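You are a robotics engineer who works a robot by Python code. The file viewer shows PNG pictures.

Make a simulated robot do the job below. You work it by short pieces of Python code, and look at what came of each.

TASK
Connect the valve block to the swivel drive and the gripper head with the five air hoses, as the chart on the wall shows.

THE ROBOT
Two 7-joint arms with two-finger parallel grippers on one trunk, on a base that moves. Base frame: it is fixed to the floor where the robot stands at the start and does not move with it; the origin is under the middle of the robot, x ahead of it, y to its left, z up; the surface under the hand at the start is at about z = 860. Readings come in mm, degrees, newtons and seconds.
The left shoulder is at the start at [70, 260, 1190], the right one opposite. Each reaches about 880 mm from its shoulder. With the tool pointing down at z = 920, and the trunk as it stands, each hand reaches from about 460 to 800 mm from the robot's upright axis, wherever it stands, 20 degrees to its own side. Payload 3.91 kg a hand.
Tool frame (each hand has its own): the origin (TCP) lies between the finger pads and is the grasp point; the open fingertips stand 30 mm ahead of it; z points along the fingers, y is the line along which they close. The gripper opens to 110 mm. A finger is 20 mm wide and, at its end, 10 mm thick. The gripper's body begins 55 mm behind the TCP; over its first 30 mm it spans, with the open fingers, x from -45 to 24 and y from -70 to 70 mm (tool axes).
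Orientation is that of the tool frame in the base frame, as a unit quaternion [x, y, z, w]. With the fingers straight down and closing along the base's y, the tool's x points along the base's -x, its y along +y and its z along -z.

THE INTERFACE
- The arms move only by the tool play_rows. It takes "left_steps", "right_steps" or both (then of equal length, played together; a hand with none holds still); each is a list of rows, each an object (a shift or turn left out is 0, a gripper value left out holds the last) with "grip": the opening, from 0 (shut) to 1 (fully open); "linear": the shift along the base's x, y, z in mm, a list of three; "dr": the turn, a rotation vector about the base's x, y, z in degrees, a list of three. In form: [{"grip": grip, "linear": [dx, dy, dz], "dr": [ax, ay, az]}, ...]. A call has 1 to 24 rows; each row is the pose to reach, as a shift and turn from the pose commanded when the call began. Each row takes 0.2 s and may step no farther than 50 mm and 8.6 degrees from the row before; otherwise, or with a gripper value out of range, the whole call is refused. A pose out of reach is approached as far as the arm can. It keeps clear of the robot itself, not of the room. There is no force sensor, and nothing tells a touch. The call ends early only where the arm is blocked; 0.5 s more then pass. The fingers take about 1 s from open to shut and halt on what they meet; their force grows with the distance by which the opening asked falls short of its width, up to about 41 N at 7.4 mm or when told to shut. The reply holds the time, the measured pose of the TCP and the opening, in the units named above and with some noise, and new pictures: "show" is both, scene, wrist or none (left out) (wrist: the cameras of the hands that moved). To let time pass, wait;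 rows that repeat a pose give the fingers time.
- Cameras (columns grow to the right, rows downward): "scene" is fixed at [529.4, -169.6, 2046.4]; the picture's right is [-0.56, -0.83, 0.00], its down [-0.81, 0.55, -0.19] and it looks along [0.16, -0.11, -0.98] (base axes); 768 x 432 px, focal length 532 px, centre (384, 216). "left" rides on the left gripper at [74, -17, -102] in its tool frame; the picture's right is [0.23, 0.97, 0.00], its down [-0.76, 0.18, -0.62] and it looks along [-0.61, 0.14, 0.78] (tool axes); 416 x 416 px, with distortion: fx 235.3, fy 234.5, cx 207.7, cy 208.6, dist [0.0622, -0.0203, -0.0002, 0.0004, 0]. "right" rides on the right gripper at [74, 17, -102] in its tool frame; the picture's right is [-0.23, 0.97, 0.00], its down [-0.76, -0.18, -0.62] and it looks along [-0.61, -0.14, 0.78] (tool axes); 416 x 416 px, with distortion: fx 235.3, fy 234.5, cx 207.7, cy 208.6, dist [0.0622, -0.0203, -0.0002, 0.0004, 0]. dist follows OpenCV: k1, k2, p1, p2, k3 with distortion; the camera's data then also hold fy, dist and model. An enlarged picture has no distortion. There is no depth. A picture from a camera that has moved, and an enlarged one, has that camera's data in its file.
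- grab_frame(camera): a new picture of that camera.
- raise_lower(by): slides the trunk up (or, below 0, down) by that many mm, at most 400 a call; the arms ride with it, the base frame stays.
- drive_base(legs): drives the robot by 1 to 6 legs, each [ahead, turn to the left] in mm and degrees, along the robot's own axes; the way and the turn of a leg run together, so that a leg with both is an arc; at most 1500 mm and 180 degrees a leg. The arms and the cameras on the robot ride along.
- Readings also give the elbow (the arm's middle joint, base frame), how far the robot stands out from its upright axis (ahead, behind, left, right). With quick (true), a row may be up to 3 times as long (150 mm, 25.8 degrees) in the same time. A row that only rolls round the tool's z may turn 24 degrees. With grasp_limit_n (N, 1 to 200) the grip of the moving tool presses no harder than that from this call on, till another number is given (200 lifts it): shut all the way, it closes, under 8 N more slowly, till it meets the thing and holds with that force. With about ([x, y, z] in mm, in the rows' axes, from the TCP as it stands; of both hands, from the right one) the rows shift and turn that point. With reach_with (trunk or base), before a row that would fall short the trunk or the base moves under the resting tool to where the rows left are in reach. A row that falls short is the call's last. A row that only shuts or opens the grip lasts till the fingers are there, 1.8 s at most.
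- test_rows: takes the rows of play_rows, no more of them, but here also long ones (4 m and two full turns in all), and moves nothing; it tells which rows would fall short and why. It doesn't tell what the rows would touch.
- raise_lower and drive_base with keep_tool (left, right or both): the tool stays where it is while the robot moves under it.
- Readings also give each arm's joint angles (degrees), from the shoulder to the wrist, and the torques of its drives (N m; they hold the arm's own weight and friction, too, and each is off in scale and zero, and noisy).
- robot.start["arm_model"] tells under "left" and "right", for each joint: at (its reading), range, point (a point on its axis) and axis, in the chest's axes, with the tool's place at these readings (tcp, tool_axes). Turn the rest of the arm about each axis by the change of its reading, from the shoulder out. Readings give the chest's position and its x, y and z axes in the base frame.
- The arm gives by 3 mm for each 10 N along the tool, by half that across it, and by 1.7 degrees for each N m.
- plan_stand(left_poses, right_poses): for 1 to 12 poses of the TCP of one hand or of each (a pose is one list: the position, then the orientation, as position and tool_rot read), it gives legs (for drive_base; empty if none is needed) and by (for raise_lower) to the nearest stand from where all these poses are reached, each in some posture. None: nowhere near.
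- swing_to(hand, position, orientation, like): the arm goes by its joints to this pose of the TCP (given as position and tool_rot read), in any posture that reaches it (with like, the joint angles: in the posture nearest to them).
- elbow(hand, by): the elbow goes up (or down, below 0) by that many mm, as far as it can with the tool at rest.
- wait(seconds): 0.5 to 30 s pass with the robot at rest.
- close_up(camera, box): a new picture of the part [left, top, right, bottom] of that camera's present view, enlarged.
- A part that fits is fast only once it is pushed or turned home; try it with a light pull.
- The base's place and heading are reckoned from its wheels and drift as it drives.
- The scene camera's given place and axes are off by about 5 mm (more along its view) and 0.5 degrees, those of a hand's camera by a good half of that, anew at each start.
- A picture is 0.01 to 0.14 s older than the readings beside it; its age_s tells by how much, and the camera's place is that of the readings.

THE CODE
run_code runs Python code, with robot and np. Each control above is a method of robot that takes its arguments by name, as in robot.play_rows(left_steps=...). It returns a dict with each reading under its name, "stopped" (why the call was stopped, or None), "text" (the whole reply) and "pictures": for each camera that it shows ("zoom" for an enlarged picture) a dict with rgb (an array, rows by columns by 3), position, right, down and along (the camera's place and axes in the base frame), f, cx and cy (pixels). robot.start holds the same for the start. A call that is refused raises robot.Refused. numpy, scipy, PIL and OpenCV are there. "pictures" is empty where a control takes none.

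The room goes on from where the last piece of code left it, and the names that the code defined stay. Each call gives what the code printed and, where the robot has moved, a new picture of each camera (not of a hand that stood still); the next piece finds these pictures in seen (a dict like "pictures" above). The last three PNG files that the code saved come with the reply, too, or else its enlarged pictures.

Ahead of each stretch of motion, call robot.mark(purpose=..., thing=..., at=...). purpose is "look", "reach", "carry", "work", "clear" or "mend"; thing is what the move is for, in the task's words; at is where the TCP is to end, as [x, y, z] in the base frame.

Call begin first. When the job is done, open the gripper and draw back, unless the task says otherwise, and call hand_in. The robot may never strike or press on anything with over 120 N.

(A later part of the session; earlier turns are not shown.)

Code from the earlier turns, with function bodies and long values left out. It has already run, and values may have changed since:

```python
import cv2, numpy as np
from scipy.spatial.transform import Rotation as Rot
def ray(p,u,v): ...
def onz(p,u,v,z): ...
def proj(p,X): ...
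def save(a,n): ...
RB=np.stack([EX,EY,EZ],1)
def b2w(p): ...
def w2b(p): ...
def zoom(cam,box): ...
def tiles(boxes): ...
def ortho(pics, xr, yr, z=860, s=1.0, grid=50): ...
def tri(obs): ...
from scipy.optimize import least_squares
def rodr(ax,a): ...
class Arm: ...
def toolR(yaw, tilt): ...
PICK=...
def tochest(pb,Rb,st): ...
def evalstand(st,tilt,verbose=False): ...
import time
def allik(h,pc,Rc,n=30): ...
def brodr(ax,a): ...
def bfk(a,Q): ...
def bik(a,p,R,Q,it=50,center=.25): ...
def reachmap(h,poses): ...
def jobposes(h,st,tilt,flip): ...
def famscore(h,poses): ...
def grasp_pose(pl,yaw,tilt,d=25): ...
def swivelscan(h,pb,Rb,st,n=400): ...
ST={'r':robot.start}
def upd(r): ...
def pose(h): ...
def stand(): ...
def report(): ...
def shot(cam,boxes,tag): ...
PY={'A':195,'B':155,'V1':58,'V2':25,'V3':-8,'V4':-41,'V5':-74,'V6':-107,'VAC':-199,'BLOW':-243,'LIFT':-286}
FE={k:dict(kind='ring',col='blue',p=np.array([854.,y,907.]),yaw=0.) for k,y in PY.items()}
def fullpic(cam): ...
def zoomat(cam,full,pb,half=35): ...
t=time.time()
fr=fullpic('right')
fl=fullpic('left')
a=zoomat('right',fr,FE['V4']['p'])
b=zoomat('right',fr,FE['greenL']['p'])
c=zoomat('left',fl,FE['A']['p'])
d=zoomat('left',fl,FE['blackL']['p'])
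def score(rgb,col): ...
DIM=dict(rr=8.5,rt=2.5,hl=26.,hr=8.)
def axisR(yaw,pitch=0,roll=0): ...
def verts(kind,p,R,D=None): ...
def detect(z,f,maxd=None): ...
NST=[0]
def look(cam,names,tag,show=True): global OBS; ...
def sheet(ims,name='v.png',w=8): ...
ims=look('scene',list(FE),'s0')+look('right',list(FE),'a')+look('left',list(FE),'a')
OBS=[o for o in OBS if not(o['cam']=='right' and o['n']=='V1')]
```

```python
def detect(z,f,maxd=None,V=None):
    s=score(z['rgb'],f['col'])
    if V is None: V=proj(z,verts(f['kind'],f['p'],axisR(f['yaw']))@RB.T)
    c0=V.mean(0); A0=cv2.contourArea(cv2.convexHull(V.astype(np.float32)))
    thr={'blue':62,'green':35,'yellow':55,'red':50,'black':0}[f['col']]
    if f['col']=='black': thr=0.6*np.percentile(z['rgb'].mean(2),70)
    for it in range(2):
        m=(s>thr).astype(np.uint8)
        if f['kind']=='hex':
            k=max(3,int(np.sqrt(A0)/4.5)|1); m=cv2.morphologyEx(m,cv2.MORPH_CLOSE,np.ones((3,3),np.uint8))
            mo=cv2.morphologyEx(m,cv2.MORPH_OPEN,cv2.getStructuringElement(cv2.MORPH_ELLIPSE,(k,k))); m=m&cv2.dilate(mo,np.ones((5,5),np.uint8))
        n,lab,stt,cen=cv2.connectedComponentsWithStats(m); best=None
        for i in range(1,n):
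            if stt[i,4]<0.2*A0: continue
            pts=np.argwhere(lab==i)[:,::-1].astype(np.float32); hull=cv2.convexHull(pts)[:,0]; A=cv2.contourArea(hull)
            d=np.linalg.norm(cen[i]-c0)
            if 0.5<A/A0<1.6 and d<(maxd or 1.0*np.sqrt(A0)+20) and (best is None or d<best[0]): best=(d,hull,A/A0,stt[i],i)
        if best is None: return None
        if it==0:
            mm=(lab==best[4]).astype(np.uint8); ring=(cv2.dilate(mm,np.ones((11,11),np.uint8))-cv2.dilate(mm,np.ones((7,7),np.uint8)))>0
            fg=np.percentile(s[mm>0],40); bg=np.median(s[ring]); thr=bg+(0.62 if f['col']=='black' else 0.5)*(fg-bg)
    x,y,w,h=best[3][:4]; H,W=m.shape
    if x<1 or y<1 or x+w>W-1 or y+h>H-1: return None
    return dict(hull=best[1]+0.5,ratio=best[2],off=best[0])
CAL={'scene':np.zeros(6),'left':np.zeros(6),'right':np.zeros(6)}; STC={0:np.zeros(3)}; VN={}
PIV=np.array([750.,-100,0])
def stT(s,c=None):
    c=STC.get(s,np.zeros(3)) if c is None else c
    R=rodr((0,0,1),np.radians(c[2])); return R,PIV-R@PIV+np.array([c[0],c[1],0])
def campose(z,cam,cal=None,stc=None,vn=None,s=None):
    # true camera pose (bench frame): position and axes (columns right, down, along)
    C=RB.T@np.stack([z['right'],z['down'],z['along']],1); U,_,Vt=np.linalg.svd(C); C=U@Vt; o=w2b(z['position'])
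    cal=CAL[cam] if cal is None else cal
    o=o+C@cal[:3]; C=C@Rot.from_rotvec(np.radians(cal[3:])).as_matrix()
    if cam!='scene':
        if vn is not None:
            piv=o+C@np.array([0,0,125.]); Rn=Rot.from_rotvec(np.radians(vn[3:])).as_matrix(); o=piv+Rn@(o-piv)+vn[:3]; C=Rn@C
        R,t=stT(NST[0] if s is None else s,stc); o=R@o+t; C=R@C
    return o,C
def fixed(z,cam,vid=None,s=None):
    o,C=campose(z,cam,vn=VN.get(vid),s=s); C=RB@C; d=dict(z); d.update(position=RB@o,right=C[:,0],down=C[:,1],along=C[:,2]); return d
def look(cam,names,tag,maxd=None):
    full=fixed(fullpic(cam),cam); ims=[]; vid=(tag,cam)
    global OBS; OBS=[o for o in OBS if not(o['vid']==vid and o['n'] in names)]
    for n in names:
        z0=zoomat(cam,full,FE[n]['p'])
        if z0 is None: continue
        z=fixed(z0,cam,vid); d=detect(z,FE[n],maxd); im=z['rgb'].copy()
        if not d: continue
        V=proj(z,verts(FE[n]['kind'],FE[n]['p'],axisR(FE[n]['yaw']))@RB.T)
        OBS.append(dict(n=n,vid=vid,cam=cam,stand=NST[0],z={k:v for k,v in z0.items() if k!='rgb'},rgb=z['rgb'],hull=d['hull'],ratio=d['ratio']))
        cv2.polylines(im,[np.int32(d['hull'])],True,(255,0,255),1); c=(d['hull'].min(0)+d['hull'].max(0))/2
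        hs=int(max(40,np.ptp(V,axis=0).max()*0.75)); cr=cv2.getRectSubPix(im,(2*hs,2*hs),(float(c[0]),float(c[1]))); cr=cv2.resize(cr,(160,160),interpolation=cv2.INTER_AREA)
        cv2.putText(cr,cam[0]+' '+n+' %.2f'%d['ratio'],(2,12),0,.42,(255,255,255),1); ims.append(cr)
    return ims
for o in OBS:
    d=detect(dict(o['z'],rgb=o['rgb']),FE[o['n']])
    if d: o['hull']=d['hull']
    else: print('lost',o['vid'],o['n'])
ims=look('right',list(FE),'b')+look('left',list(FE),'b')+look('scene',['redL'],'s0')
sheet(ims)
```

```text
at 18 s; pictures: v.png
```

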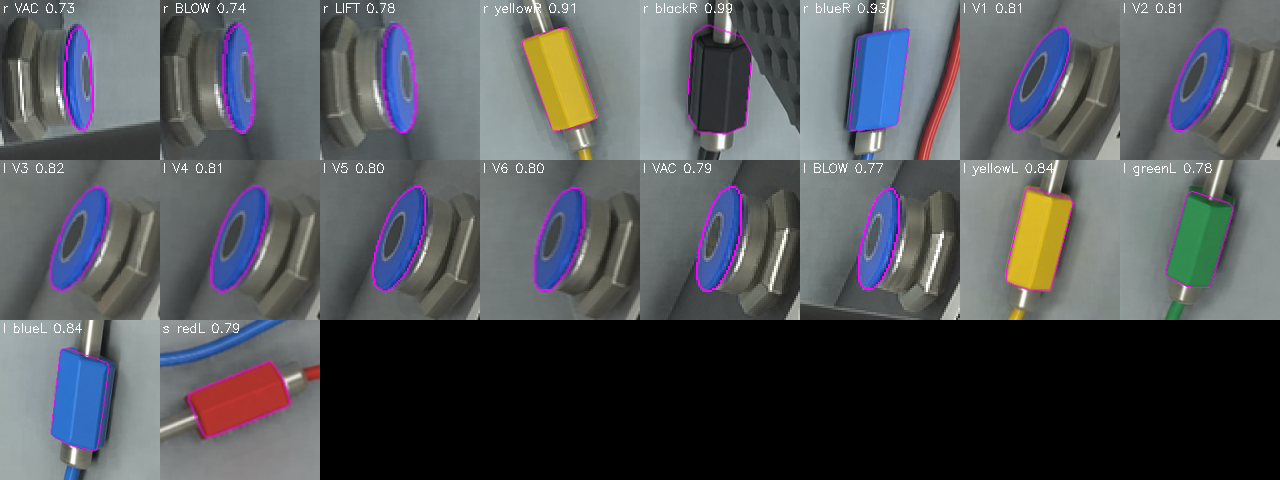

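```python
from scipy.sparse import lil_matrix
ANG=np.arange(12)*np.pi/6+.1; DIRS=np.stack([np.cos(ANG),np.sin(ANG)],1)
def pcam(z,o,C,X):
    Y=(X-o)@C; return np.stack([z['f']*Y[:,0]/Y[:,2]+z['cx'],z.get('fy',z['f'])*Y[:,1]/Y[:,2]+z['cy']],1)
GL=dict(zp=907.,zh=867.,xp=854.,xs=0.,byaw=0.)
def BA(verbose=True):
    names=sorted({o['n'] for o in OBS}); vids=sorted({o['vid'] for o in OBS if o['cam']!='scene'}); sts=sorted({o['stand'] for o in OBS if o['cam']!='scene'}-{0})
    x0=[];ix={}
    def add(k,v): ix[k]=slice(len(x0),len(x0)+len(v)); x0.extend(v)
    for c in CAL: add(c,CAL[c])
    for s in sts: add(('st',s),STC.get(s,np.zeros(3)))
    for v in vids: add(('v',v),VN.get(v,np.zeros(6)))
    for n in names: add(('f',n),np.r_[FE[n]['p'],FE[n]['yaw']] if FE[n]['kind']=='hex' else FE[n]['p'])
    add('D',[DIM[k] for k in('rr','rt','hl','hr')]); add('G',[GL[k] for k in('zp','zh','byaw')])
    x0=np.array(x0)
    for o in OBS: o['h']=(o['hull']@DIRS.T).max(0)
    groups={}
    for o in OBS: groups.setdefault(o['vid'],[]).append(o)
    def res(x,deps=None):
        out=[]; D=dict(zip(('rr','rt','hl','hr'),x[ix['D']])); zp,zh,byaw=x[ix['G']]
        def put(r,*keys):
            out.append(np.atleast_1d(r))
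            if deps is not None: deps.append((len(out[-1]),keys))
        VV={}
        for n in names:
            f=x[ix[('f',n)]]; VV[n]=verts(FE[n]['kind'],f[:3],rodr((0,0,1),np.radians(f[3] if len(f)>3 else byaw)),D)
        for vid,os_ in groups.items():
            o0=os_[0]; cam=o0['cam']; s=o0['stand']; keys=[cam,'D','G']
            if cam=='scene': oc,C=campose(o0['z'],cam,x[ix[cam]])
            else:
                oc,C=campose(o0['z'],cam,x[ix[cam]],x[ix[('st',s)]] if s else np.zeros(3),x[ix[('v',vid)]],s); keys+=[('v',vid)]+([('st',s)] if s else [])
            for o in os_:
                r=(pcam(o['z'],oc,C,VV[o['n']])@DIRS.T).max(0)-o['h']; b=r.mean(); o['res']=r
                sg=1.2 if FE[o['n']]['kind']=='ring' else (5 if FE[o['n']]['col']=='black' and cam!='scene' else 3)
                put((r-0.6*b)/sg,*keys,('f',o['n']))
        put(x[ix['scene']]/[5,5,12,.5,.5,.5],'scene')
        for c in('left','right'): put(x[ix[c]]/[3,3,3,.3,.3,.3],c)
        for s in sts: put(x[ix[('st',s)]]/[15,15,1.5],('st',s))
        for v in vids: put(x[ix[('v',v)]]/[.5,.5,.5,.12,.12,.12],('v',v))
        for n in names:
            z=x[ix[('f',n)]][2]; put((z-zp)/.7 if FE[n]['kind']=='ring' else (z-zh)/.3,('f',n),'G')
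        return np.concatenate(out)
    deps=[]; r0=res(x0,deps); S=lil_matrix((len(r0),len(x0)),dtype=int); i=0
    for n,keys in deps:
        for k in keys: S[i:i+n,ix[k]]=1
        i+=n
    from scipy.optimize._numdiff import approx_derivative,group_columns
    S=S.tocsr(); grp=group_columns(S)
    x=x0.copy()
    for it in range(7):
        r=res(x); J=approx_derivative(res,x,method='2-point',abs_step=1e-3,sparsity=(S,grp),f0=r).toarray()
        w=1/np.sqrt(np.sqrt(1+(r/2)**2)) if it>1 else np.ones_like(r)
        Jw=J*w[:,None]; H=Jw.T@Jw+1e-6*np.eye(len(x)); dx=-np.linalg.solve(H,Jw.T@(r*w)); x=x+dx
        if it>2 and np.abs(dx).max()<.03: break
    r=res(x); sd=np.sqrt(np.diag(np.linalg.inv(H)))
    for c in CAL: CAL[c]=x[ix[c]]
    for s in sts: STC[s]=x[ix[('st',s)]]
    for v in vids: VN[v]=x[ix[('v',v)]]
    for n in names:
        f=x[ix[('f',n)]]; FE[n]['p']=f[:3].copy(); FE[n]['yaw']=f[3] if len(f)>3 else x[ix['G']][2]
    DIM.update(zip(('rr','rt','hl','hr'),x[ix['D']])); GL.update(zip(('zp','zh','byaw'),x[ix['G']]))
    print('rms',np.sqrt((r**2).mean()).round(2),{k:round(v,2) for k,v in DIM.items()},'zp,zh,yaw',x[ix['G']],sd[ix['G']])
    if verbose:
        for c in CAL: print(c,CAL[c],sd[ix[c]])
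        for s in sts: print('stand',s,STC[s],sd[ix[('st',s)]])
        for n in names: print(n,x[ix[('f',n)]],sd[ix[('f',n)]])
    bad=[(o['vid'],o['n'],round(float(np.std(o['res'])),1)) for o in OBS if np.std(o['res'])>(1.5 if FE[o['n']]['kind']=='ring' else 3)]
    print('poor',bad)
t=time.time(); BA(); print(time.time()-t)
```

```text
rms 0.35 {'rr': np.float64(8.45), 'rt': np.float64(1.07), 'hl': np.float64(24.61), 'hr': np.float64(6.96)} zp,zh,yaw [907.47 869.83   0.16] [3.69 3.89 0.37]
scene [ 1.57 -1.26  3.18 -0.01 -0.62  0.1 ] [3.82 3.93 5.69 0.2  0.2  0.22]
left [-0.29 -0.22 -0.84 -0.23  0.15  0.23] [2.38 2.68 2.3  0.17 0.2  0.2 ]
right [-0.26 -0.02  0.55 -0.15  0.08 -0.03] [2.33 2.61 2.29 0.18 0.19 0.19]
stand 1 [-0.47  5.67 -0.04] [2.2  2.19 0.16]
A [857.75 202.76 907.5 ] [3.64 2.94 3.72]
B [857.95 163.01 907.48] [3.61 2.8  3.75]
BLOW [ 859.32 -235.72  907.58] [3.68 3.14 3.73]
LIFT [ 859.52 -279.56  907.56] [3.71 3.34 3.68]
V1 [858.28  65.74 907.49] [3.57 2.56 3.76]
V2 [858.39  32.82 907.42] [3.55 2.52 3.72]
V3 [858.53  -0.07 907.36] [3.54 2.51 3.69]
V4 [858.68 -32.95 907.37] [3.54 2.53 3.67]
V5 [858.79 -65.86 907.41] [3.55 2.57 3.65]
V6 [858.94 -98.77 907.44] [3.57 2.63 3.65]
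VAC [ 859.19 -191.77  907.6 ] [3.65 2.96 3.74]
blackL [644.1  149.83 869.76  90.74] [2.68 2.61 3.9  2.47]
blackR [ 648.13 -302.81  869.69  -86.68] [2.97 3.37 3.9  2.3 ]
blueL [612.59 -42.   869.91  89.71] [2.55 2.39 3.89 1.28]
blueR [ 616.61 -494.7   869.87  -90.16] [3.25 4.51 3.89 1.58]
greenL [ 765.66 -119.9   869.91   92.26] [3.13 2.61 3.9  1.45]
greenR [ 786.1  -572.25  869.83  -89.37] [3.94 5.16 3.9  3.01]
redL [ 588.94 -332.37  869.83   88.91] [2.89 3.52 3.9  2.93]
redR [ 577.11 -784.4   869.83  -92.32] [4.01 6.65 3.9  2.81]
yellowL [807.71 -18.7  869.8   98.57] [3.32 2.49 3.9  1.49]
yellowR [ 873.16 -466.47  869.86  -81.81] [4.12 4.44 3.9  1.7 ]
poor [(('a', 'left'), 'blackL', 3.2), (('b', 'right'), 'blackR', 3.3)]
1.1833217144012451
at 18 s; pictures: none, as the robot has not moved
```

```python
from scipy.spatial.transform import Slerp
from scipy.interpolate import PchipInterpolator
def tpose(h):
    p,R=pose(h); Rs,t=stT(NST[0]); return Rs@p+t,Rs@R
def mkrows(h,way,n,g0=None,g1=None,gspan=(0,1),ease=True):
    # way: list of (pos,R) in the true bench frame, from the present pose
    p0,R0=tpose(h); P=np.array([p0]+[w[0] for w in way]); Rs=Rot.from_matrix([R0]+[w[1] for w in way])
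    seg=np.maximum(np.linalg.norm(np.diff(P,axis=0),axis=1)/50,np.degrees((Rs[1:]*Rs[:-1].inv()).magnitude())/8.6)+1e-3
    s=np.r_[0,np.cumsum(seg)]/seg.sum(); f=PchipInterpolator(s,P); sl=Slerp(s,Rs)
    u=np.arange(1,n+1)/n
    if ease: u=0.55*u+0.45*(u*u*(3-2*u))
    u=np.clip(u,0,1); M=RB@stT(NST[0])[0].T; rows=[]
    for i,x in enumerate(u):
        d=M@(f(x)-p0); rv=M@(sl(x)*Rs[0].inv()).as_rotvec(degrees=True)
        row=dict(linear=[round(float(a),2) for a in d],dr=[round(float(a),3) for a in rv])
        if g1 is not None:
            k=np.clip(((i+1)/n-gspan[0])/(gspan[1]-gspan[0]),0,1); row['grip']=float((g0+(g1-g0)*k)/110)
        rows.append(row)
    return rows
def stepok(rows,lim=48,alim=8.4):
    P=np.array([[0,0,0]]+[r.get('linear',[0,0,0]) for r in rows]); R=Rot.from_rotvec([[0,0,0]]+[r.get('dr',[0,0,0]) for r in rows],degrees=True)
    return np.linalg.norm(np.diff(P,axis=0),axis=1).max()<=lim and np.degrees((R[1:]*R[:-1].inv()).magnitude()).max()<=alim
def plan(ways,grip=None,nmin=2,lim=42,gspan=(0,1)):
    grip=grip or {}
    for n in range(nmin,25):
        rows={h+'_steps':mkrows(h,w,n,ST['r'][h+'_gripper_width'],grip.get(h),gspan) for h,w in ways.items()}
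        if all(stepok(r,lim) for r in rows.values()): return rows
    raise ValueError('too long')
def go(ways,grip=None,nmin=2,lim=42,test=True,gspan=(0,1),**kw):
    rows=plan(ways,grip,nmin,lim,gspan)
    r=upd(robot.play_rows(**rows,**kw)); print(len(list(rows.values())[0]),'rows'); 
    if 'short' in r['text']: print(r['text'])
    report(); return r
def tst(ways,**k):
    print(robot.test_rows(**plan(ways,**k))['text'])
TIPS={}
for h in('left','right'):
    bx={'left':[[70,125,140,195],[260,165,330,235]],'right':[[70,160,140,230],[275,115,345,185]]}[h]
    TIPS[h,'open']=([zoom(h,b) for b in bx],ST['r'])
save(np.vstack([np.hstack([z['rgb'] for z in TIPS[h,'open'][0]]) for h in('left','right')]),'tips.png')
TILT=10
ways={h:[grasp_pose(FE['yellow'+s]['p']+[0,0,65],FE['yellow'+s]['yaw'],TILT)] for h,s in(('left','L'),('right','R'))}
tst(ways)
robot.mark(purpose='reach',thing='yellow air hose plugs',at=b2w(ways['left'][0][0]-[0,0,65]).tolist())
r=go(ways,grip={'left':32,'right':32},nmin=7)
```

```text
every row is in reach
7 rows
t 20.3 stand [ 244.5 -164.7    0.9 1276.4]
left [807.9 -29.9 960.5] yaw,tilt,roll [98.6 10.1  0.2] grip 32.2 q [ 102    2 -128   79  -65   18   84] elbow [ 684.   90. 1336.]
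right [ 873.2 -470.6  961.5] yaw,tilt,roll [-81.8  10.1   0.1] grip 31.8 q [ 100   21 -129   71  -66   13   43] elbow [ 676. -530. 1321.]
at 20 s; pictures: scene, right, left, tips.png
```

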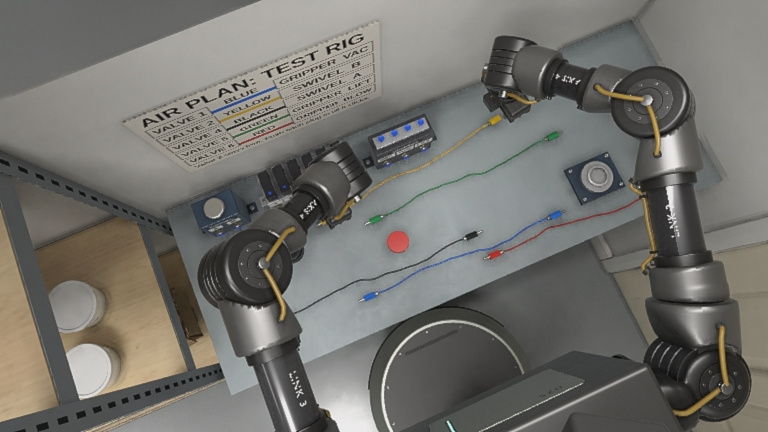

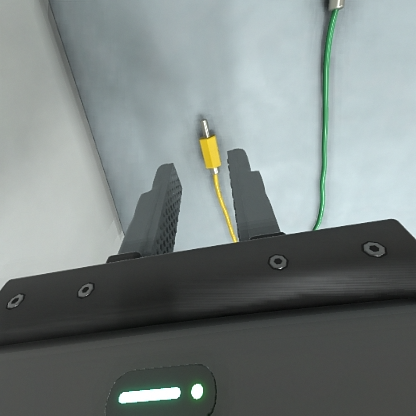

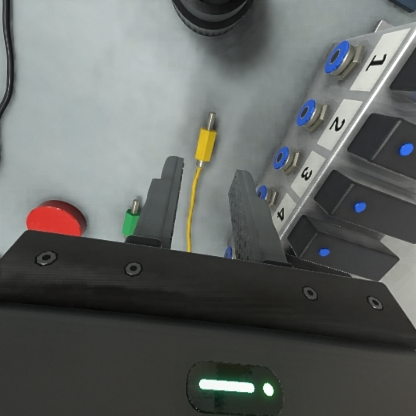

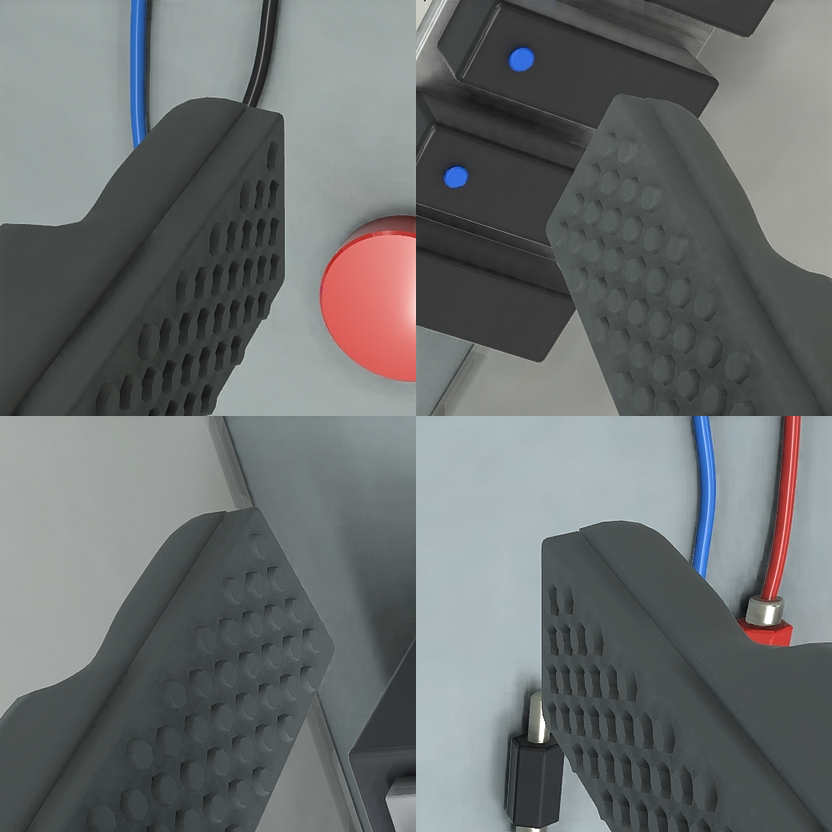

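```python
for h in('left','right'):
    bx={'left':[[135,140,205,210],[210,150,280,220]],'right':[[130,145,200,215],[205,135,275,205]]}[h]
    TIPS[h,'mid']=([zoom(h,b) for b in bx],ST['r'])
save(np.vstack([np.hstack([z['rgb'] for z in TIPS[h,'mid'][0]]) for h in('left','right')]),'tips.png')
ims=look('right',['yellowR','LIFT','BLOW','VAC'],'c')+look('left',['yellowL','V1','V2','V3','B'],'c')
sheet(ims); BA()
```

```text
rms 0.38 {'rr': np.float64(8.54), 'rt': np.float64(1.0), 'hl': np.float64(24.89), 'hr': np.float64(6.94)} zp,zh,yaw [905.47 868.1    0.14] [2.44 2.47 0.31]
scene [ 0.98 -1.25  0.27 -0.   -0.56  0.08] [3.73 3.88 3.39 0.19 0.19 0.21]
left [ 0.01 -0.36 -1.38 -0.1   0.05  0.17] [2.25 2.27 2.17 0.14 0.16 0.19]
right [ 0.04 -0.7   0.28 -0.1   0.15 -0.  ] [2.28 2.33 2.23 0.16 0.17 0.17]
stand 1 [ 1.17  4.37 -0.04] [1.57 1.53 0.16]
A [858.29 203.43 905.48] [2.65 2.49 2.52]
B [858.5  163.54 905.47] [2.61 2.46 2.53]
BLOW [ 860.07 -236.82  905.44] [2.7  2.59 2.46]
LIFT [ 860.26 -280.88  905.54] [2.76 2.66 2.46]
V1 [858.88  65.88 905.48] [2.53 2.4  2.43]
V2 [858.98  32.83 905.46] [2.53 2.39 2.45]
V3 [859.14  -0.18 905.39] [2.53 2.39 2.43]
V4 [859.29 -33.21 905.44] [2.54 2.4  2.44]
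V5 [859.41 -66.24 905.48] [2.55 2.41 2.44]
V6 [859.58 -99.29 905.51] [2.57 2.43 2.44]
VAC [ 859.92 -192.7   905.48] [2.65 2.53 2.46]
blackL [643.75 150.2  868.03  90.57] [2.41 2.34 2.49 2.43]
blackR [ 647.86 -304.24  867.96  -86.56] [2.68 2.63 2.49 2.27]
blueL [611.98 -42.46 868.25  89.72] [2.35 2.29 2.48 1.26]
blueR [ 616.2  -497.    868.15  -90.42] [3.04 3.06 2.49 1.55]
greenL [ 765.76 -120.55  868.16   92.29] [2.49 2.38 2.48 1.43]
greenR [ 786.45 -574.85  868.1   -89.56] [3.34 3.36 2.49 2.97]
redL [ 588.42 -333.92  868.1    88.78] [2.72 2.69 2.49 2.9 ]
redR [ 576.6  -788.11  868.1   -92.46] [3.83 4.13 2.49 2.77]
yellowL [808.02 -18.94 868.03  99.16] [2.49 2.36 2.47 0.94]
yellowR [ 873.76 -468.59  868.14  -82.01] [3.14 3.04 2.48 0.99]
poor [(('a', 'left'), 'blackL', 3.2), (('b', 'right'), 'blackR', 3.3)]
at 20 s; pictures: tips.png, v.png
```

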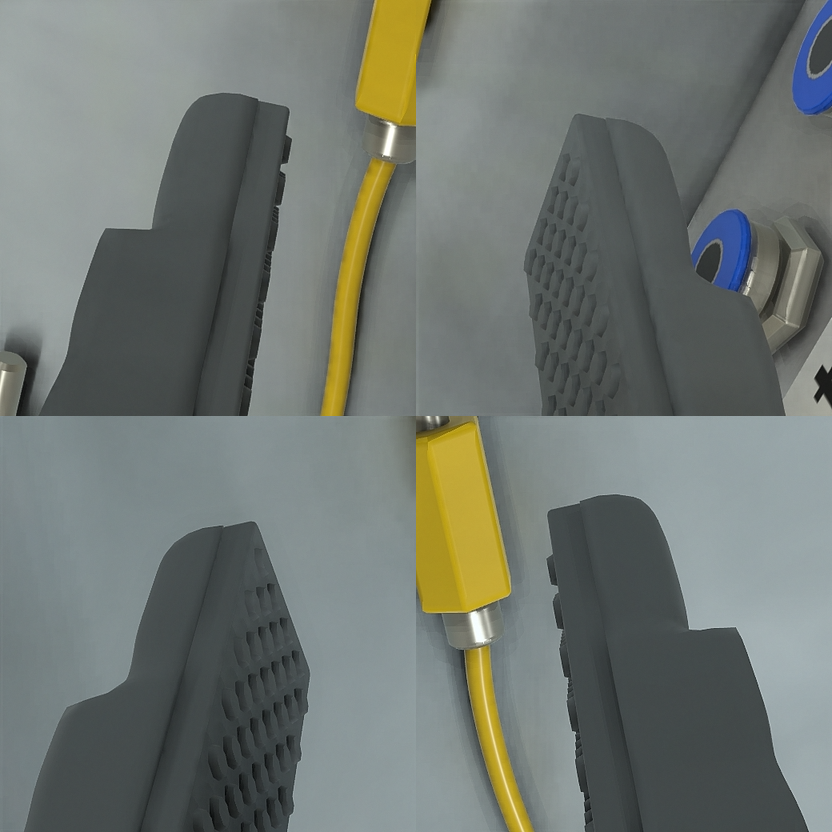

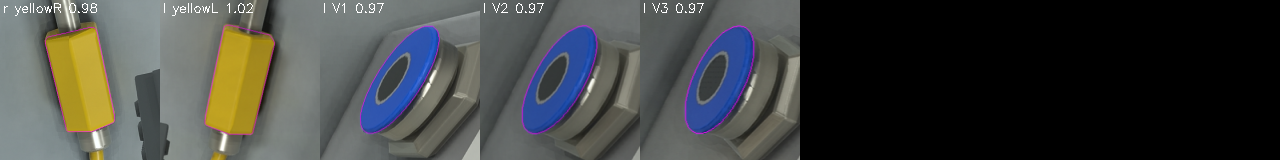

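```python
TO={'left':[('open',0,+1,283,113),('open',0,-1,285,278),('open',1,+1,202,94),('open',1,-1,131,227),('mid',0,+1,289,107),('mid',1,+1,161,113),('mid',1,-1,109,265)],
    'right':[('open',0,+1,257,92),('open',0,-1,334,229),('open',1,+1,127,122),('mid',0,+1,256,105),('mid',0,-1,310,259),('mid',1,+1,132,95)]}
def camintool(h,z,r,cal):
    p=w2b(r[h+'_position']); R=RB.T@Rot.from_quat(r[h+'_tool_rot']).as_matrix()
    o,C=campose(z,h,cal,np.zeros(3)); return R.T@(o-p),R.T@C
HE0={}
for h in TO:
    L=[camintool(h,TIPS[h,k][0][0],TIPS[h,k][1],np.zeros(6)) for k in('open','mid')]
    print(h,[l[0] for l in L]); HE0[h]=(np.mean([l[0] for l in L],0),Rot.from_matrix([l[1] for l in L]).mean().as_matrix())
def he(h,cal=None):
    cal=CAL[h] if cal is None else cal; o,C=HE0[h]; return o+C@cal[:3],C@Rot.from_rotvec(np.radians(cal[3:])).as_matrix()
def tipres(h,cal,a,dl):
    o,C=he(h,cal); out=[]
    for k,i,sx,u,v in TO[h]:
        z=TIPS[h,k][0][i]; w=TIPS[h,k][1][h+'_gripper_width']
        out+=list(pcam(z,o,C,np.array([[sx*a,(2*i-1)*(w/2+dl),30.]]))[0]-[u,v])
    return np.array(out)
def f(x): return np.concatenate([tipres(h,np.r_[x[3*i:3*i+3],CAL[h][3:]],x[6],x[7]) for i,h in enumerate(TO)])
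s=least_squares(f,[0,0,0,0,0,0,10,0]); print(s.x,s.fun.round(1))
```

```text
left [array([  72.59,  -17.19, -103.82]), array([  73.37,  -18.25, -102.84])]
right [array([  75.24,   18.05, -101.73]), array([  74.11,   18.84, -100.53])]
[ 0.54 -4.16 -2.68  1.44  2.2   2.16  9.72  0.95] [-0.4  1.7 -1.5  3.9  0.7 -1.3 -0.6  0.9  0.9  0.9 -0.4  0.2  1.3 -7.1 -0.2 -2.4  1.1  3.1  0.2  1.7 -1.  -0.5 -0.3 -1.6  0.4 -0.3]
at 20 s; pictures: none, as the robot has not moved
```

```python
import inspect
TIPD=s.x[6:8].copy()
HET={}
def fittips():
    for h in TO:
        x=least_squares(lambda x:tipres(h,np.r_[x,CAL[h][3:]],*TIPD),np.zeros(3),loss='soft_l1',f_scale=2).x
        HET[h]=(x,)+he(h,np.r_[x,CAL[h][3:]])
fittips(); print({h:HET[h][1] for h in HET})
src='''
def BA(verbose=True):
    names=sorted({o['n'] for o in OBS}); vids=sorted({o['vid'] for o in OBS if o['cam']!='scene'}); sts=sorted({o['stand'] for o in OBS if o['cam']!='scene'}-{0})
    x0=[];ix={}
    def add(k,v): ix[k]=slice(len(x0),len(x0)+len(v)); x0.extend(v)
    for c in CAL: add(c,CAL[c])
    for s in sts: add(('st',s),STC.get(s,np.zeros(3)))
    for v in vids: add(('v',v),VN.get(v,np.zeros(6)))
    for n in names: add(('f',n),np.r_[FE[n]['p'],FE[n]['yaw']] if FE[n]['kind']=='hex' else FE[n]['p'])
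    add('D',[DIM[k] for k in('rr','rt','hl','hr')]); add('G',[GL[k] for k in('zp','zh','byaw')])
    x0=np.array(x0)
    for o in OBS: o['h']=(o['hull']@DIRS.T).max(0)
    groups={}
    for o in OBS: groups.setdefault(o['vid'],[]).append(o)
    def res(x,deps=None):
        out=[]; D=dict(zip(('rr','rt','hl','hr'),x[ix['D']])); zp,zh,byaw=x[ix['G']]
        def put(r,*keys):
            out.append(np.atleast_1d(r))
            if deps is not None: deps.append((len(out[-1]),keys))
        VV={}
        for n in names:
            f=x[ix[('f',n)]]; VV[n]=verts(FE[n]['kind'],f[:3],rodr((0,0,1),np.radians(f[3] if len(f)>3 else byaw)),D)
        for vid,os_ in groups.items():
            o0=os_[0]; cam=o0['cam']; s=o0['stand']; keys=[cam,'D','G']
            if cam=='scene': oc,C=campose(o0['z'],cam,x[ix[cam]])
            else:
                oc,C=campose(o0['z'],cam,x[ix[cam]],x[ix[('st',s)]] if s else np.zeros(3),x[ix[('v',vid)]],s); keys+=[('v',vid)]+([('st',s)] if s else [])
            for o in os_:
                r=(pcam(o['z'],oc,C,VV[o['n']])@DIRS.T).max(0)-o['h']; b=r.mean(); o['res']=r
                sg=1.0 if FE[o['n']]['kind']=='ring' else (5 if FE[o['n']]['col']=='black' and cam!='scene' else 3)
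                put((r-0.6*b)/sg,*keys,('f',o['n']))
        put(x[ix['scene']]/[5,5,12,.5,.5,.5],'scene')
        for c in('left','right'): put((x[ix[c]]-np.r_[HET[c][0],0,0,0])/[.8,.8,.8,.3,.3,.3],c)
        for s in sts: put((x[ix[('st',s)]]-(x[ix[('st',s-1)]] if s-1 in sts else 0))/[15,15,1.5],('st',s),*([('st',s-1)] if s-1 in sts else []))
        for v in vids: put(x[ix[('v',v)]]/[.6,.6,.6,.13,.13,.13],('v',v))
        for n in names:
            z=x[ix[('f',n)]][2]; put((z-zp)/.5 if FE[n]['kind']=='ring' else (z-zh)/.3,('f',n),'G')
        return np.concatenate(out)
    deps=[]; r0=res(x0,deps); S=lil_matrix((len(r0),len(x0)),dtype=int); i=0
    for n,keys in deps:
        for k in keys: S[i:i+n,ix[k]]=1
        i+=n
    from scipy.optimize._numdiff import approx_derivative,group_columns
    S=S.tocsr(); grp=group_columns(S)
    x=x0.copy()
    for it in range(7):
        r=res(x); J=approx_derivative(res,x,method='2-point',abs_step=1e-3,sparsity=(S,grp),f0=r).toarray()
        w=1/np.sqrt(np.sqrt(1+(r/2)**2)) if it>1 else np.ones_like(r)
        Jw=J*w[:,None]; H=Jw.T@Jw+1e-6*np.eye(len(x)); dx=-np.linalg.solve(H,Jw.T@(r*w)); x=x+dx
        if it>2 and np.abs(dx).max()<.03: break
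    r=res(x); COV=np.linalg.inv(H); sd=np.sqrt(np.diag(COV))
    for c in CAL: CAL[c]=x[ix[c]]
    for s in sts: STC[s]=x[ix[('st',s)]]
    for v in vids: VN[v]=x[ix[('v',v)]]
    for n in names:
        f=x[ix[('f',n)]]; FE[n]['p']=f[:3].copy(); FE[n]['yaw']=f[3] if len(f)>3 else x[ix['G']][2]
    DIM.update(zip(('rr','rt','hl','hr'),map(float,x[ix['D']]))); GL.update(zip(('zp','zh','byaw'),x[ix['G']]))
    g=COV[ix['G'],ix['G']]
    print('rms',np.sqrt((r**2).mean()).round(2),{k:round(v,2) for k,v in DIM.items()},'zp,zh,yaw',x[ix['G']],sd[ix['G']],'dz',round(GL['zp']-GL['zh'],2),'+-',round(np.sqrt(g[0,0]+g[1,1]-2*g[0,1]),2))
    if verbose:
        for c in CAL: print(c,CAL[c],sd[ix[c]])
        for s in sts: print('stand',s,STC[s],sd[ix[('st',s)]])
        for v in vids: print(v,VN[v])
        for n in names: print(n,x[ix[('f',n)]],sd[ix[('f',n)]])
    bad=[(o['vid'],o['n'],round(float(np.std(o['res'])),1)) for o in OBS if np.std(o['res'])>(1.5 if FE[o['n']]['kind']=='ring' else 3.5)]
    if bad: print('poor',bad)
    fittips()
'''
exec(src)
LASTV={}
def tpose(h):
    # true tool pose: from this standstill's fitted view if there is one, else from the readings
    v=LASTV.get(h)
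    if v and v[0]==ST['r']['time_s'] and v[1] in VN:
        o,C=campose(v[2],h,vn=VN[v[1]]); R=C@HET[h][2].T; return o-R@HET[h][1],R
    p,R=pose(h); Rs,t=stT(NST[0]); return Rs@p+t,Rs@R
_look=look
def look(cam,names,tag,maxd=None):
    ims=_look(cam,names,tag,maxd); os_=[o for o in OBS if o['vid']==(tag,cam)]
    if os_ and cam!='scene': LASTV[cam]=(ST['r']['time_s'],(tag,cam),os_[0]['z'])
    return ims
for h in('left','right'): LASTV[h]=(ST['r']['time_s'],('c',h),[o for o in OBS if o['vid']==('c',h)][0]['z'])
BA(False); BA()
for h,s_ in(('left','L'),('right','R')):
    p,R=tpose(h); p2,R2=pose(h); Rs,t=stT(1); print(h,p,Rs@p2+t,Rot.from_matrix(R@(Rs@R2).T).as_rotvec(degrees=True),'plug in tool',R.T@(FE['yellow'+s_]['p']-p))
```

```text
{'left': array([  77.89,  -18.3 , -102.93]), 'right': array([  71.37,   19.15, -100.79])}
rms 0.4 {'rr': 8.55, 'rt': 0.99, 'hl': 24.9, 'hr': 6.94} zp,zh,yaw [905.06 867.62   0.12] [1.06 1.11 0.27] dz 37.44 +- 0.51
rms 0.4 {'rr': 8.55, 'rt': 0.99, 'hl': 24.9, 'hr': 6.94} zp,zh,yaw [905.01 867.56   0.12] [1.06 1.11 0.27] dz 37.45 +- 0.51
scene [-0.31  0.94 -0.34 -0.02 -0.61  0.09] [3.52 3.74 1.89 0.18 0.18 0.19]
left [ 0.5  -4.11 -2.95 -0.14  0.05  0.19] [0.76 0.76 0.69 0.13 0.14 0.16]
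right [ 1.51  2.09  2.32 -0.1   0.11  0.  ] [0.76 0.74 0.71 0.14 0.14 0.16]
stand 1 [ 0.7   3.87 -0.04] [1.34 1.18 0.16]
('a', 'left') [ 0.28 -0.22  0.23 -0.08 -0.09  0.01]
('a', 'right') [-0.27  0.21 -0.11  0.07  0.02  0.07]
('b', 'left') [-0.83  0.71 -0.37  0.07  0.05  0.03]
('b', 'right') [-0.04 -0.28 -0.02 -0.04  0.03 -0.06]
('c', 'left') [ 0.49 -0.36  0.23  0.01 -0.01 -0.06]
('c', 'right') [ 0.28  0.02  0.04 -0.   -0.02  0.  ]
A [857.04 206.82 905.03] [1.7  1.44 1.16]
B [857.24 166.89 905.01] [1.65 1.41 1.17]
BLOW [ 858.71 -233.74  905.  ] [1.74 1.46 1.1 ]
LIFT [ 858.9  -277.8   905.05] [1.81 1.49 1.08]
V1 [857.59  69.12 905.03] [1.56 1.35 1.09]
V2 [857.69  36.07 905.  ] [1.55 1.34 1.1 ]
V3 [857.84   3.04 904.93] [1.54 1.34 1.06]
V4 [857.98 -30.   904.97] [1.55 1.34 1.06]
V5 [858.1  -63.05 905.01] [1.57 1.34 1.05]
V6 [858.25 -96.11 905.04] [1.59 1.34 1.05]
VAC [ 858.58 -189.6   905.02] [1.69 1.43 1.11]
blackL [642.35 153.58 867.5   90.58] [1.41 1.31 1.15 2.43]
blackR [ 646.42 -301.13  867.42  -86.56] [1.78 1.46 1.14 2.27]
blueL [610.6  -39.17 867.69  89.69] [1.34 1.23 1.13 1.26]
blueR [ 614.72 -493.92  867.61  -90.43] [2.19 1.71 1.14 1.55]
greenL [ 764.4  -117.35  867.63   92.28] [1.51 1.27 1.13 1.43]
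greenR [ 785.02 -571.75  867.56  -89.58] [2.49 1.95 1.15 2.97]
redL [ 586.95 -330.82  867.56   88.77] [1.82 1.55 1.15 2.89]
redR [ 575.12 -784.92  867.56  -92.47] [2.98 2.51 1.15 2.77]
yellowL [806.71 -15.73 867.51  99.15] [1.53 1.29 1.13 0.94]
yellowR [ 872.37 -465.57  867.59  -82.03] [2.26 1.71 1.13 0.99]
left [808.64 -25.94 960.49] [808.67 -26.04 960.5 ] [ 0.05 -0.05 -0.03] plug in tool [-6.2  -0.22 93.36]
right [ 873.45 -466.37  960.73] [ 873.65 -466.84  961.5 ] [ 0.05  0.01 -0.01] plug in tool [-17.12   1.13  91.56]
at 20 s; pictures: none, as the robot has not moved
```

```python
DG=26.7
def pickpose(n,dz=0,tilt=None):
    f=FE[n]; ax=axisR(f['yaw'])[:,0]
    return grasp_pose(f['p']-0.5*ax+[0,0,dz],f['yaw'],TILT if tilt is None else tilt,DG)
ways={h:[pickpose('yellow'+s_,18),pickpose('yellow'+s_)] for h,s_ in(('left','L'),('right','R'))}
robot.mark(purpose='reach',thing='yellow air hose plugs',at=b2w(ways['left'][-1][0]).tolist())
r=go(ways,grip={'left':26,'right':26},nmin=5)
ims=look('right',['yellowR'],'d')+look('left',['yellowL','V1','V2','V3'],'d')
sheet(ims); BA(False)
for h,s_ in(('left','L'),('right','R')):
    p,R=tpose(h); print(h,p,VN['d',h],'plug in tool',R.T@(FE['yellow'+s_]['p']-p),R.T@axisR(FE['yellow'+s_]['yaw'])[:,0])
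zz=[zoom('left',[155,115,255,215]),zoom('right',[160,115,260,215])]; save(np.hstack([z['rgb'] for z in zz]),'w.png')
```

```text
5 rows
t 22.0 stand [ 244.5 -164.7    0.9 1276.8]
left [807.9 -23.7 894. ] yaw,tilt,roll [98.9  9.8 -0. ] grip 26.4 q [  93    2 -127   73  -65   12   80] elbow [ 689.   91. 1278.]
right [ 871.6 -461.4  893.7] yaw,tilt,roll [-81.6  10.1  -0.1] grip 26.2 q [  91   19 -126   65  -65    8   41] elbow [ 685. -520. 1264.]
rms 0.43 {'rr': 8.57, 'rt': 0.96, 'hl': 25.05, 'hr': 6.96} zp,zh,yaw [904.85 867.42   0.11] [0.88 0.92 0.25] dz 37.43 +- 0.47
left [809.23 -19.27 893.47] [-0.02  0.34  0.24 -0.02  0.03  0.02] plug in tool [-0.82 -1.99 26.38] [ 0.98 -0.01  0.17]
right [ 872.44 -457.51  893.19] [ 0.29  0.01  0.06 -0.01 -0.01  0.01] plug in tool [ 3.58  1.26 26.78] [0.98 0.01 0.17]
at 22 s; pictures: scene, right, left, v.png, w.png
```

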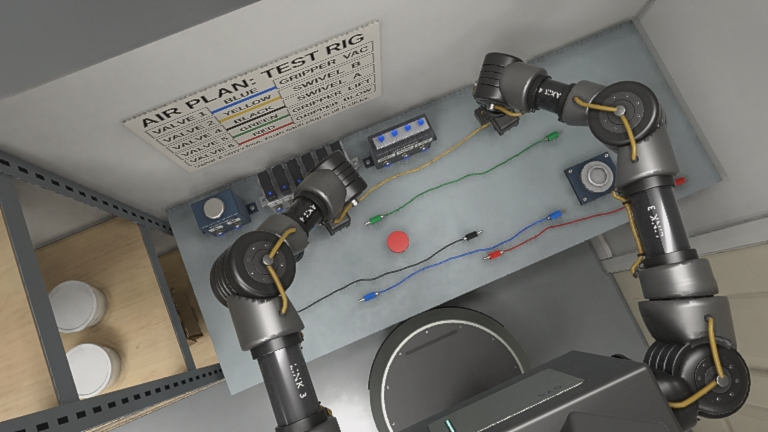

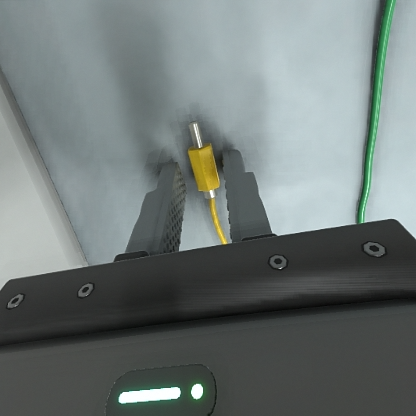

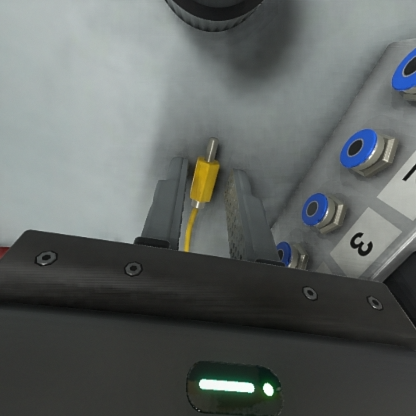

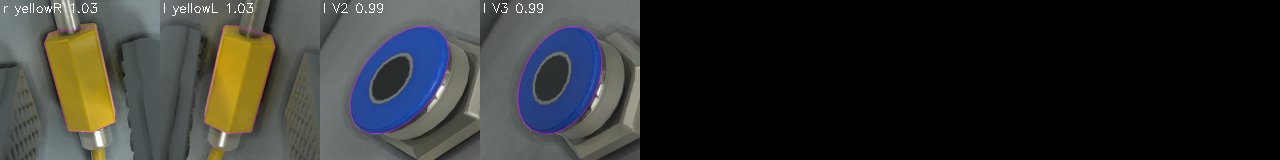

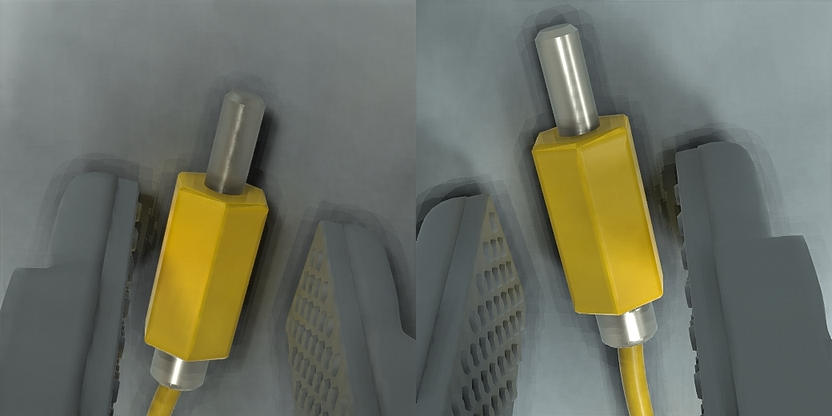

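```python
def verts(kind,p,R,D=None):
    D=D or DIM
    if kind=='ring':
        a=np.linspace(0,2*np.pi,48,endpoint=False); c=np.stack([0*a,D['rr']*np.cos(a),D['rr']*np.sin(a)],1); V=np.vstack([c,c+[D['rt'],0,0]])
    else:
        a=np.arange(6)*np.pi/3+np.pi/6; c=np.stack([0*a,D['hr']*np.cos(a),D['hr']*np.sin(a)],1); V=np.vstack([c-[D['hl']/2,0,0],c+[D['hl']/2,0,0]])
    return p+V@R.T
DIM['hr']=8; BA(False)
PRE={}
for h,s_ in(('left','L'),('right','R')):
    p,R=tpose(h); PRE[h]=(R.T@(FE['yellow'+s_]['p']-p),R.T@axisR(FE['yellow'+s_]['yaw'])); print(h,PRE[h][0])
robot.mark(purpose='reach',thing='yellow air hose plugs',at=ST['r']['left_position'])
r=upd(robot.play_rows(left_steps=[{'grip':0}],right_steps=[{'grip':0}])); report()
zz=[zoom('left',[155,115,255,215]),zoom('right',[160,115,260,215])]; save(np.hstack([z['rgb'] for z in zz]),'w.png')
```

```text
rms 0.4 {'rr': 8.57, 'rt': 0.96, 'hl': 24.65, 'hr': 7.28} zp,zh,yaw [904.92 867.34   0.12] [0.88 0.92 0.25] dz 37.58 +- 0.47
left [-0.76 -2.04 26.54]
right [ 3.59  1.34 26.8 ]
t 22.6 stand [ 244.5 -164.7    0.9 1276.9]
left [808.2 -23.7 893.8] yaw,tilt,roll [99.   9.9 -0.1] grip 14.1 q [  93    2 -127   73  -65   12   80] elbow [ 689.   91. 1278.]
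right [ 871.8 -461.5  893.5] yaw,tilt,roll [-81.8  10.   -0.1] grip 14.0 q [  91   19 -126   65  -65    8   41] elbow [ 685. -520. 1264.]
at 23 s; pictures: scene, right, left, w.png
```

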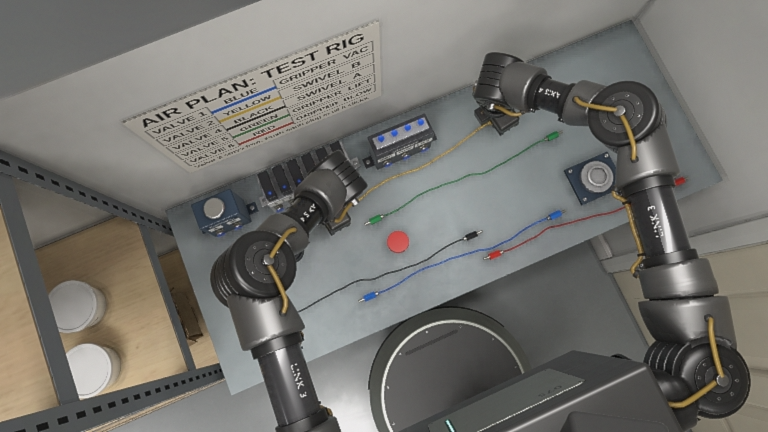

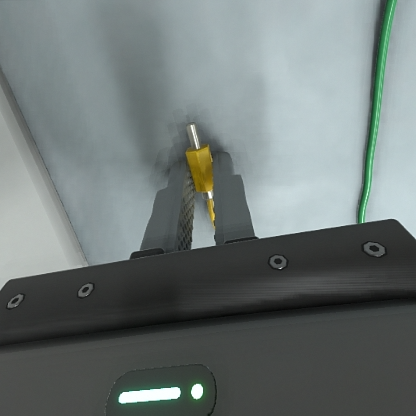

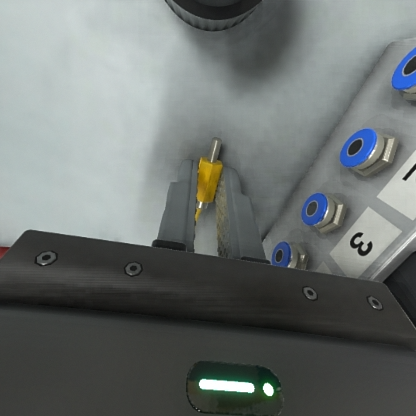

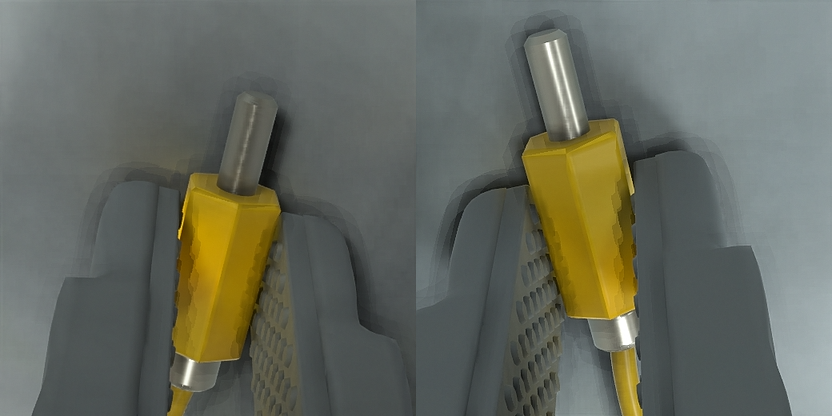

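```python
HBOX={'left':[170,120,240,190],'right':[163,112,233,182]}
def plugR_tool(tilt): return Rot.from_euler('y',-tilt,degrees=True).as_matrix()@np.diag([1.,-1,-1])
HELD={h:dict(c=np.array([PRE[h][0][0],0,PRE[h][0][2]]),R=plugR_tool(np.degrees(np.arcsin(PRE[h][1][2,0])))) for h in PRE}
PINL=14.; 
def circ(x,r,n=32):
    a=np.linspace(0,2*np.pi,n+1); return np.stack([0*a+x,r*np.cos(a),r*np.sin(a)],1)
def drawplug(im,z,h,k=2):
    o,C=HET[h][1:]; H=HELD[h]
    def P(X): return np.int32(pcam(z,o,C,H['c']+X@H['R'].T)*k*16)
    a=np.arange(7)*np.pi/3+np.pi/6; hx=np.stack([0*a,8.08*np.cos(a),8.08*np.sin(a)],1)
    for X in (hx+[12.5,0,0],circ(12.5,3),circ(12.5+PINL,3)): cv2.polylines(im,[P(X)],False,(255,0,255),1,cv2.LINE_AA,4)
REF={h:zoom(h,HBOX[h]) for h in HBOX}
out=[]
for h in REF:
    im=cv2.resize(REF[h]['rgb'],None,fx=2,fy=2,interpolation=cv2.INTER_CUBIC); drawplug(im,REF[h],h); out.append(im)
save(np.hstack(out),'w.png'); print(HELD)
```

```text
{'left': {'c': array([-0.76,  0.  , 26.54]), 'R': array([[ 0.98,  0.  ,  0.17],
       [ 0.  , -1.  ,  0.  ],
       [ 0.17,  0.  , -0.98]])}, 'right': {'c': array([ 3.59,  0.  , 26.8 ]), 'R': array([[ 0.98,  0.  ,  0.17],
       [ 0.  , -1.  ,  0.  ],
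       [ 0.17,  0.  , -0.98]])}}
at 23 s; pictures: w.png
```

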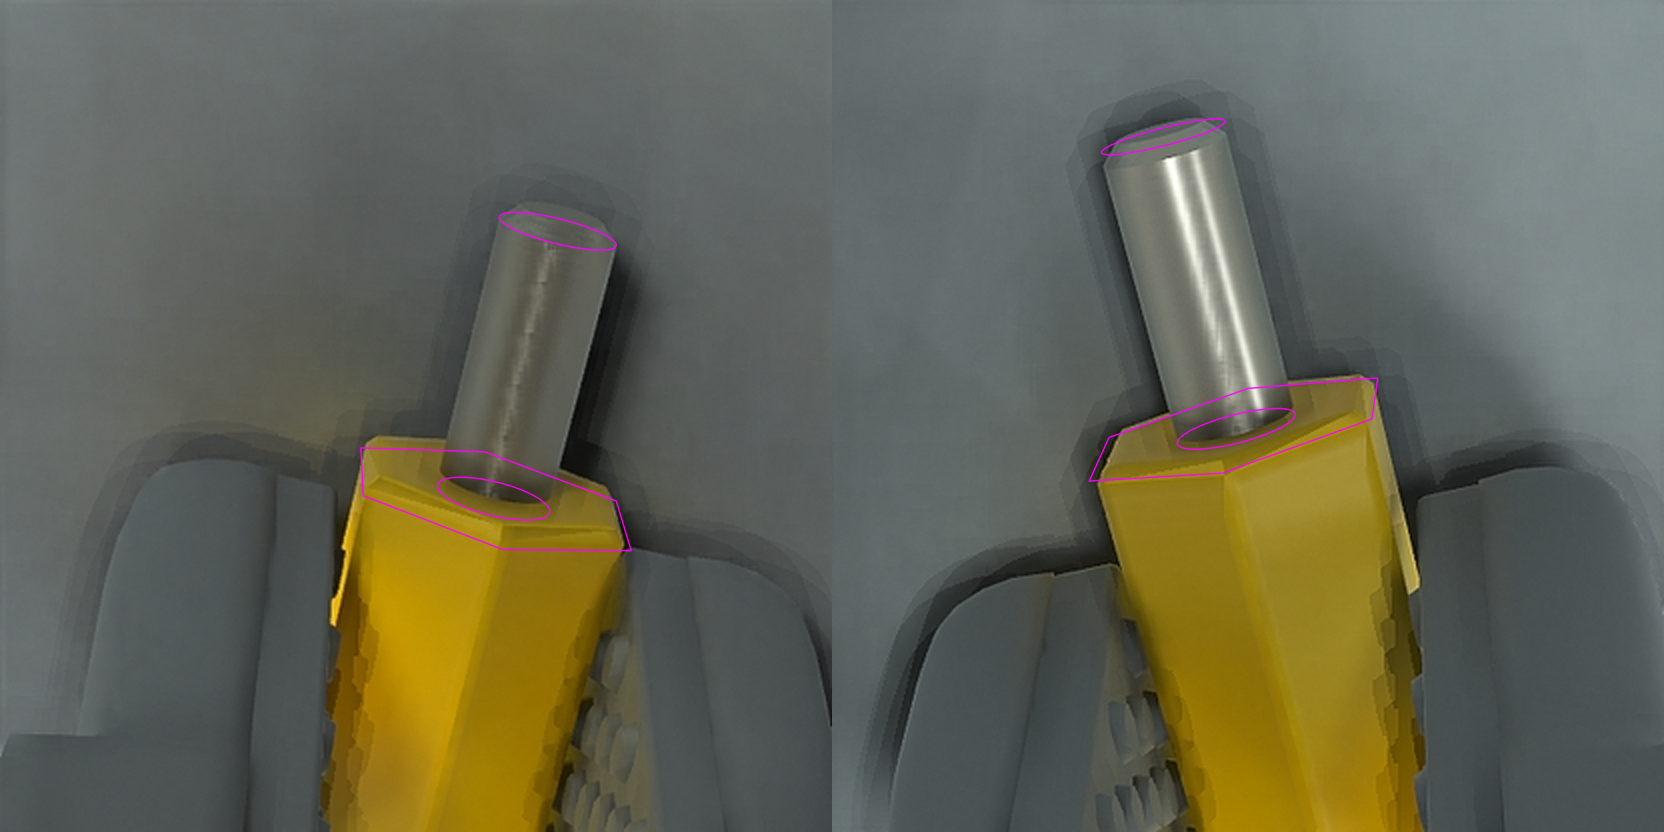

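```python
HELD['left']['c']=HELD['left']['c']+0.9*HELD['left']['R'][:,0]
def holdpose(h,c,yaw=0.,pitch=0.):
    R=axisR(yaw,pitch)@HELD[h]['R'].T; return np.array(c,float)-R@HELD[h]['c'],R
def plugnow(h):
    p,R=tpose(h); return p+R@HELD[h]['c'],R@HELD[h]['R']
def unturn(c,ang):
    s_=stand(); o=stT(NST[0])[0]@np.array([s_[0],s_[1],0])+stT(NST[0])[1]; return o+rodr((0,0,1),np.radians(-ang))@(np.array(c,float)-o)
TURN=21
cl=unturn((735,167,1075),TURN); cr=unturn((735,-115,1075),TURN); print(cl,cr)
l0=plugnow('left')[0]; r0=plugnow('right')[0]
ways={'left':[holdpose('left',l0+[-3,-3,45],92),holdpose('left',(810,-32,1020),35),holdpose('left',cl,-TURN)],
      'right':[holdpose('right',r0+[-10,8,45],-80),holdpose('right',(790,-380,1020),-52),holdpose('right',cr,-TURN)]}
tst(ways)
robot.mark(purpose='carry',thing='yellow air hose',at=b2w(ways['left'][-1][0]).tolist())
r=go(ways)
```

```text
[ 819.87  -30.26 1075.  ] [ 718.81 -293.53 1075.  ]
every row is in reach
18 rows
t 26.7 stand [ 244.5 -164.7    0.9 1277.8]
left [ 815.2  -31.5 1099.9] yaw,tilt,roll [-20.8   9.7   0. ] grip 14.1 q [ 120   13 -125   97  -54   17  -28] elbow [ 641.  165. 1451.]
right [ 710.6 -295.2 1100. ] yaw,tilt,roll [-20.9  10.4   0.1] grip 14.0 q [ 120   16 -114  121  -68    9   34] elbow [ 645. -495. 1456.]
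at 27 s; pictures: scene, right, left
```

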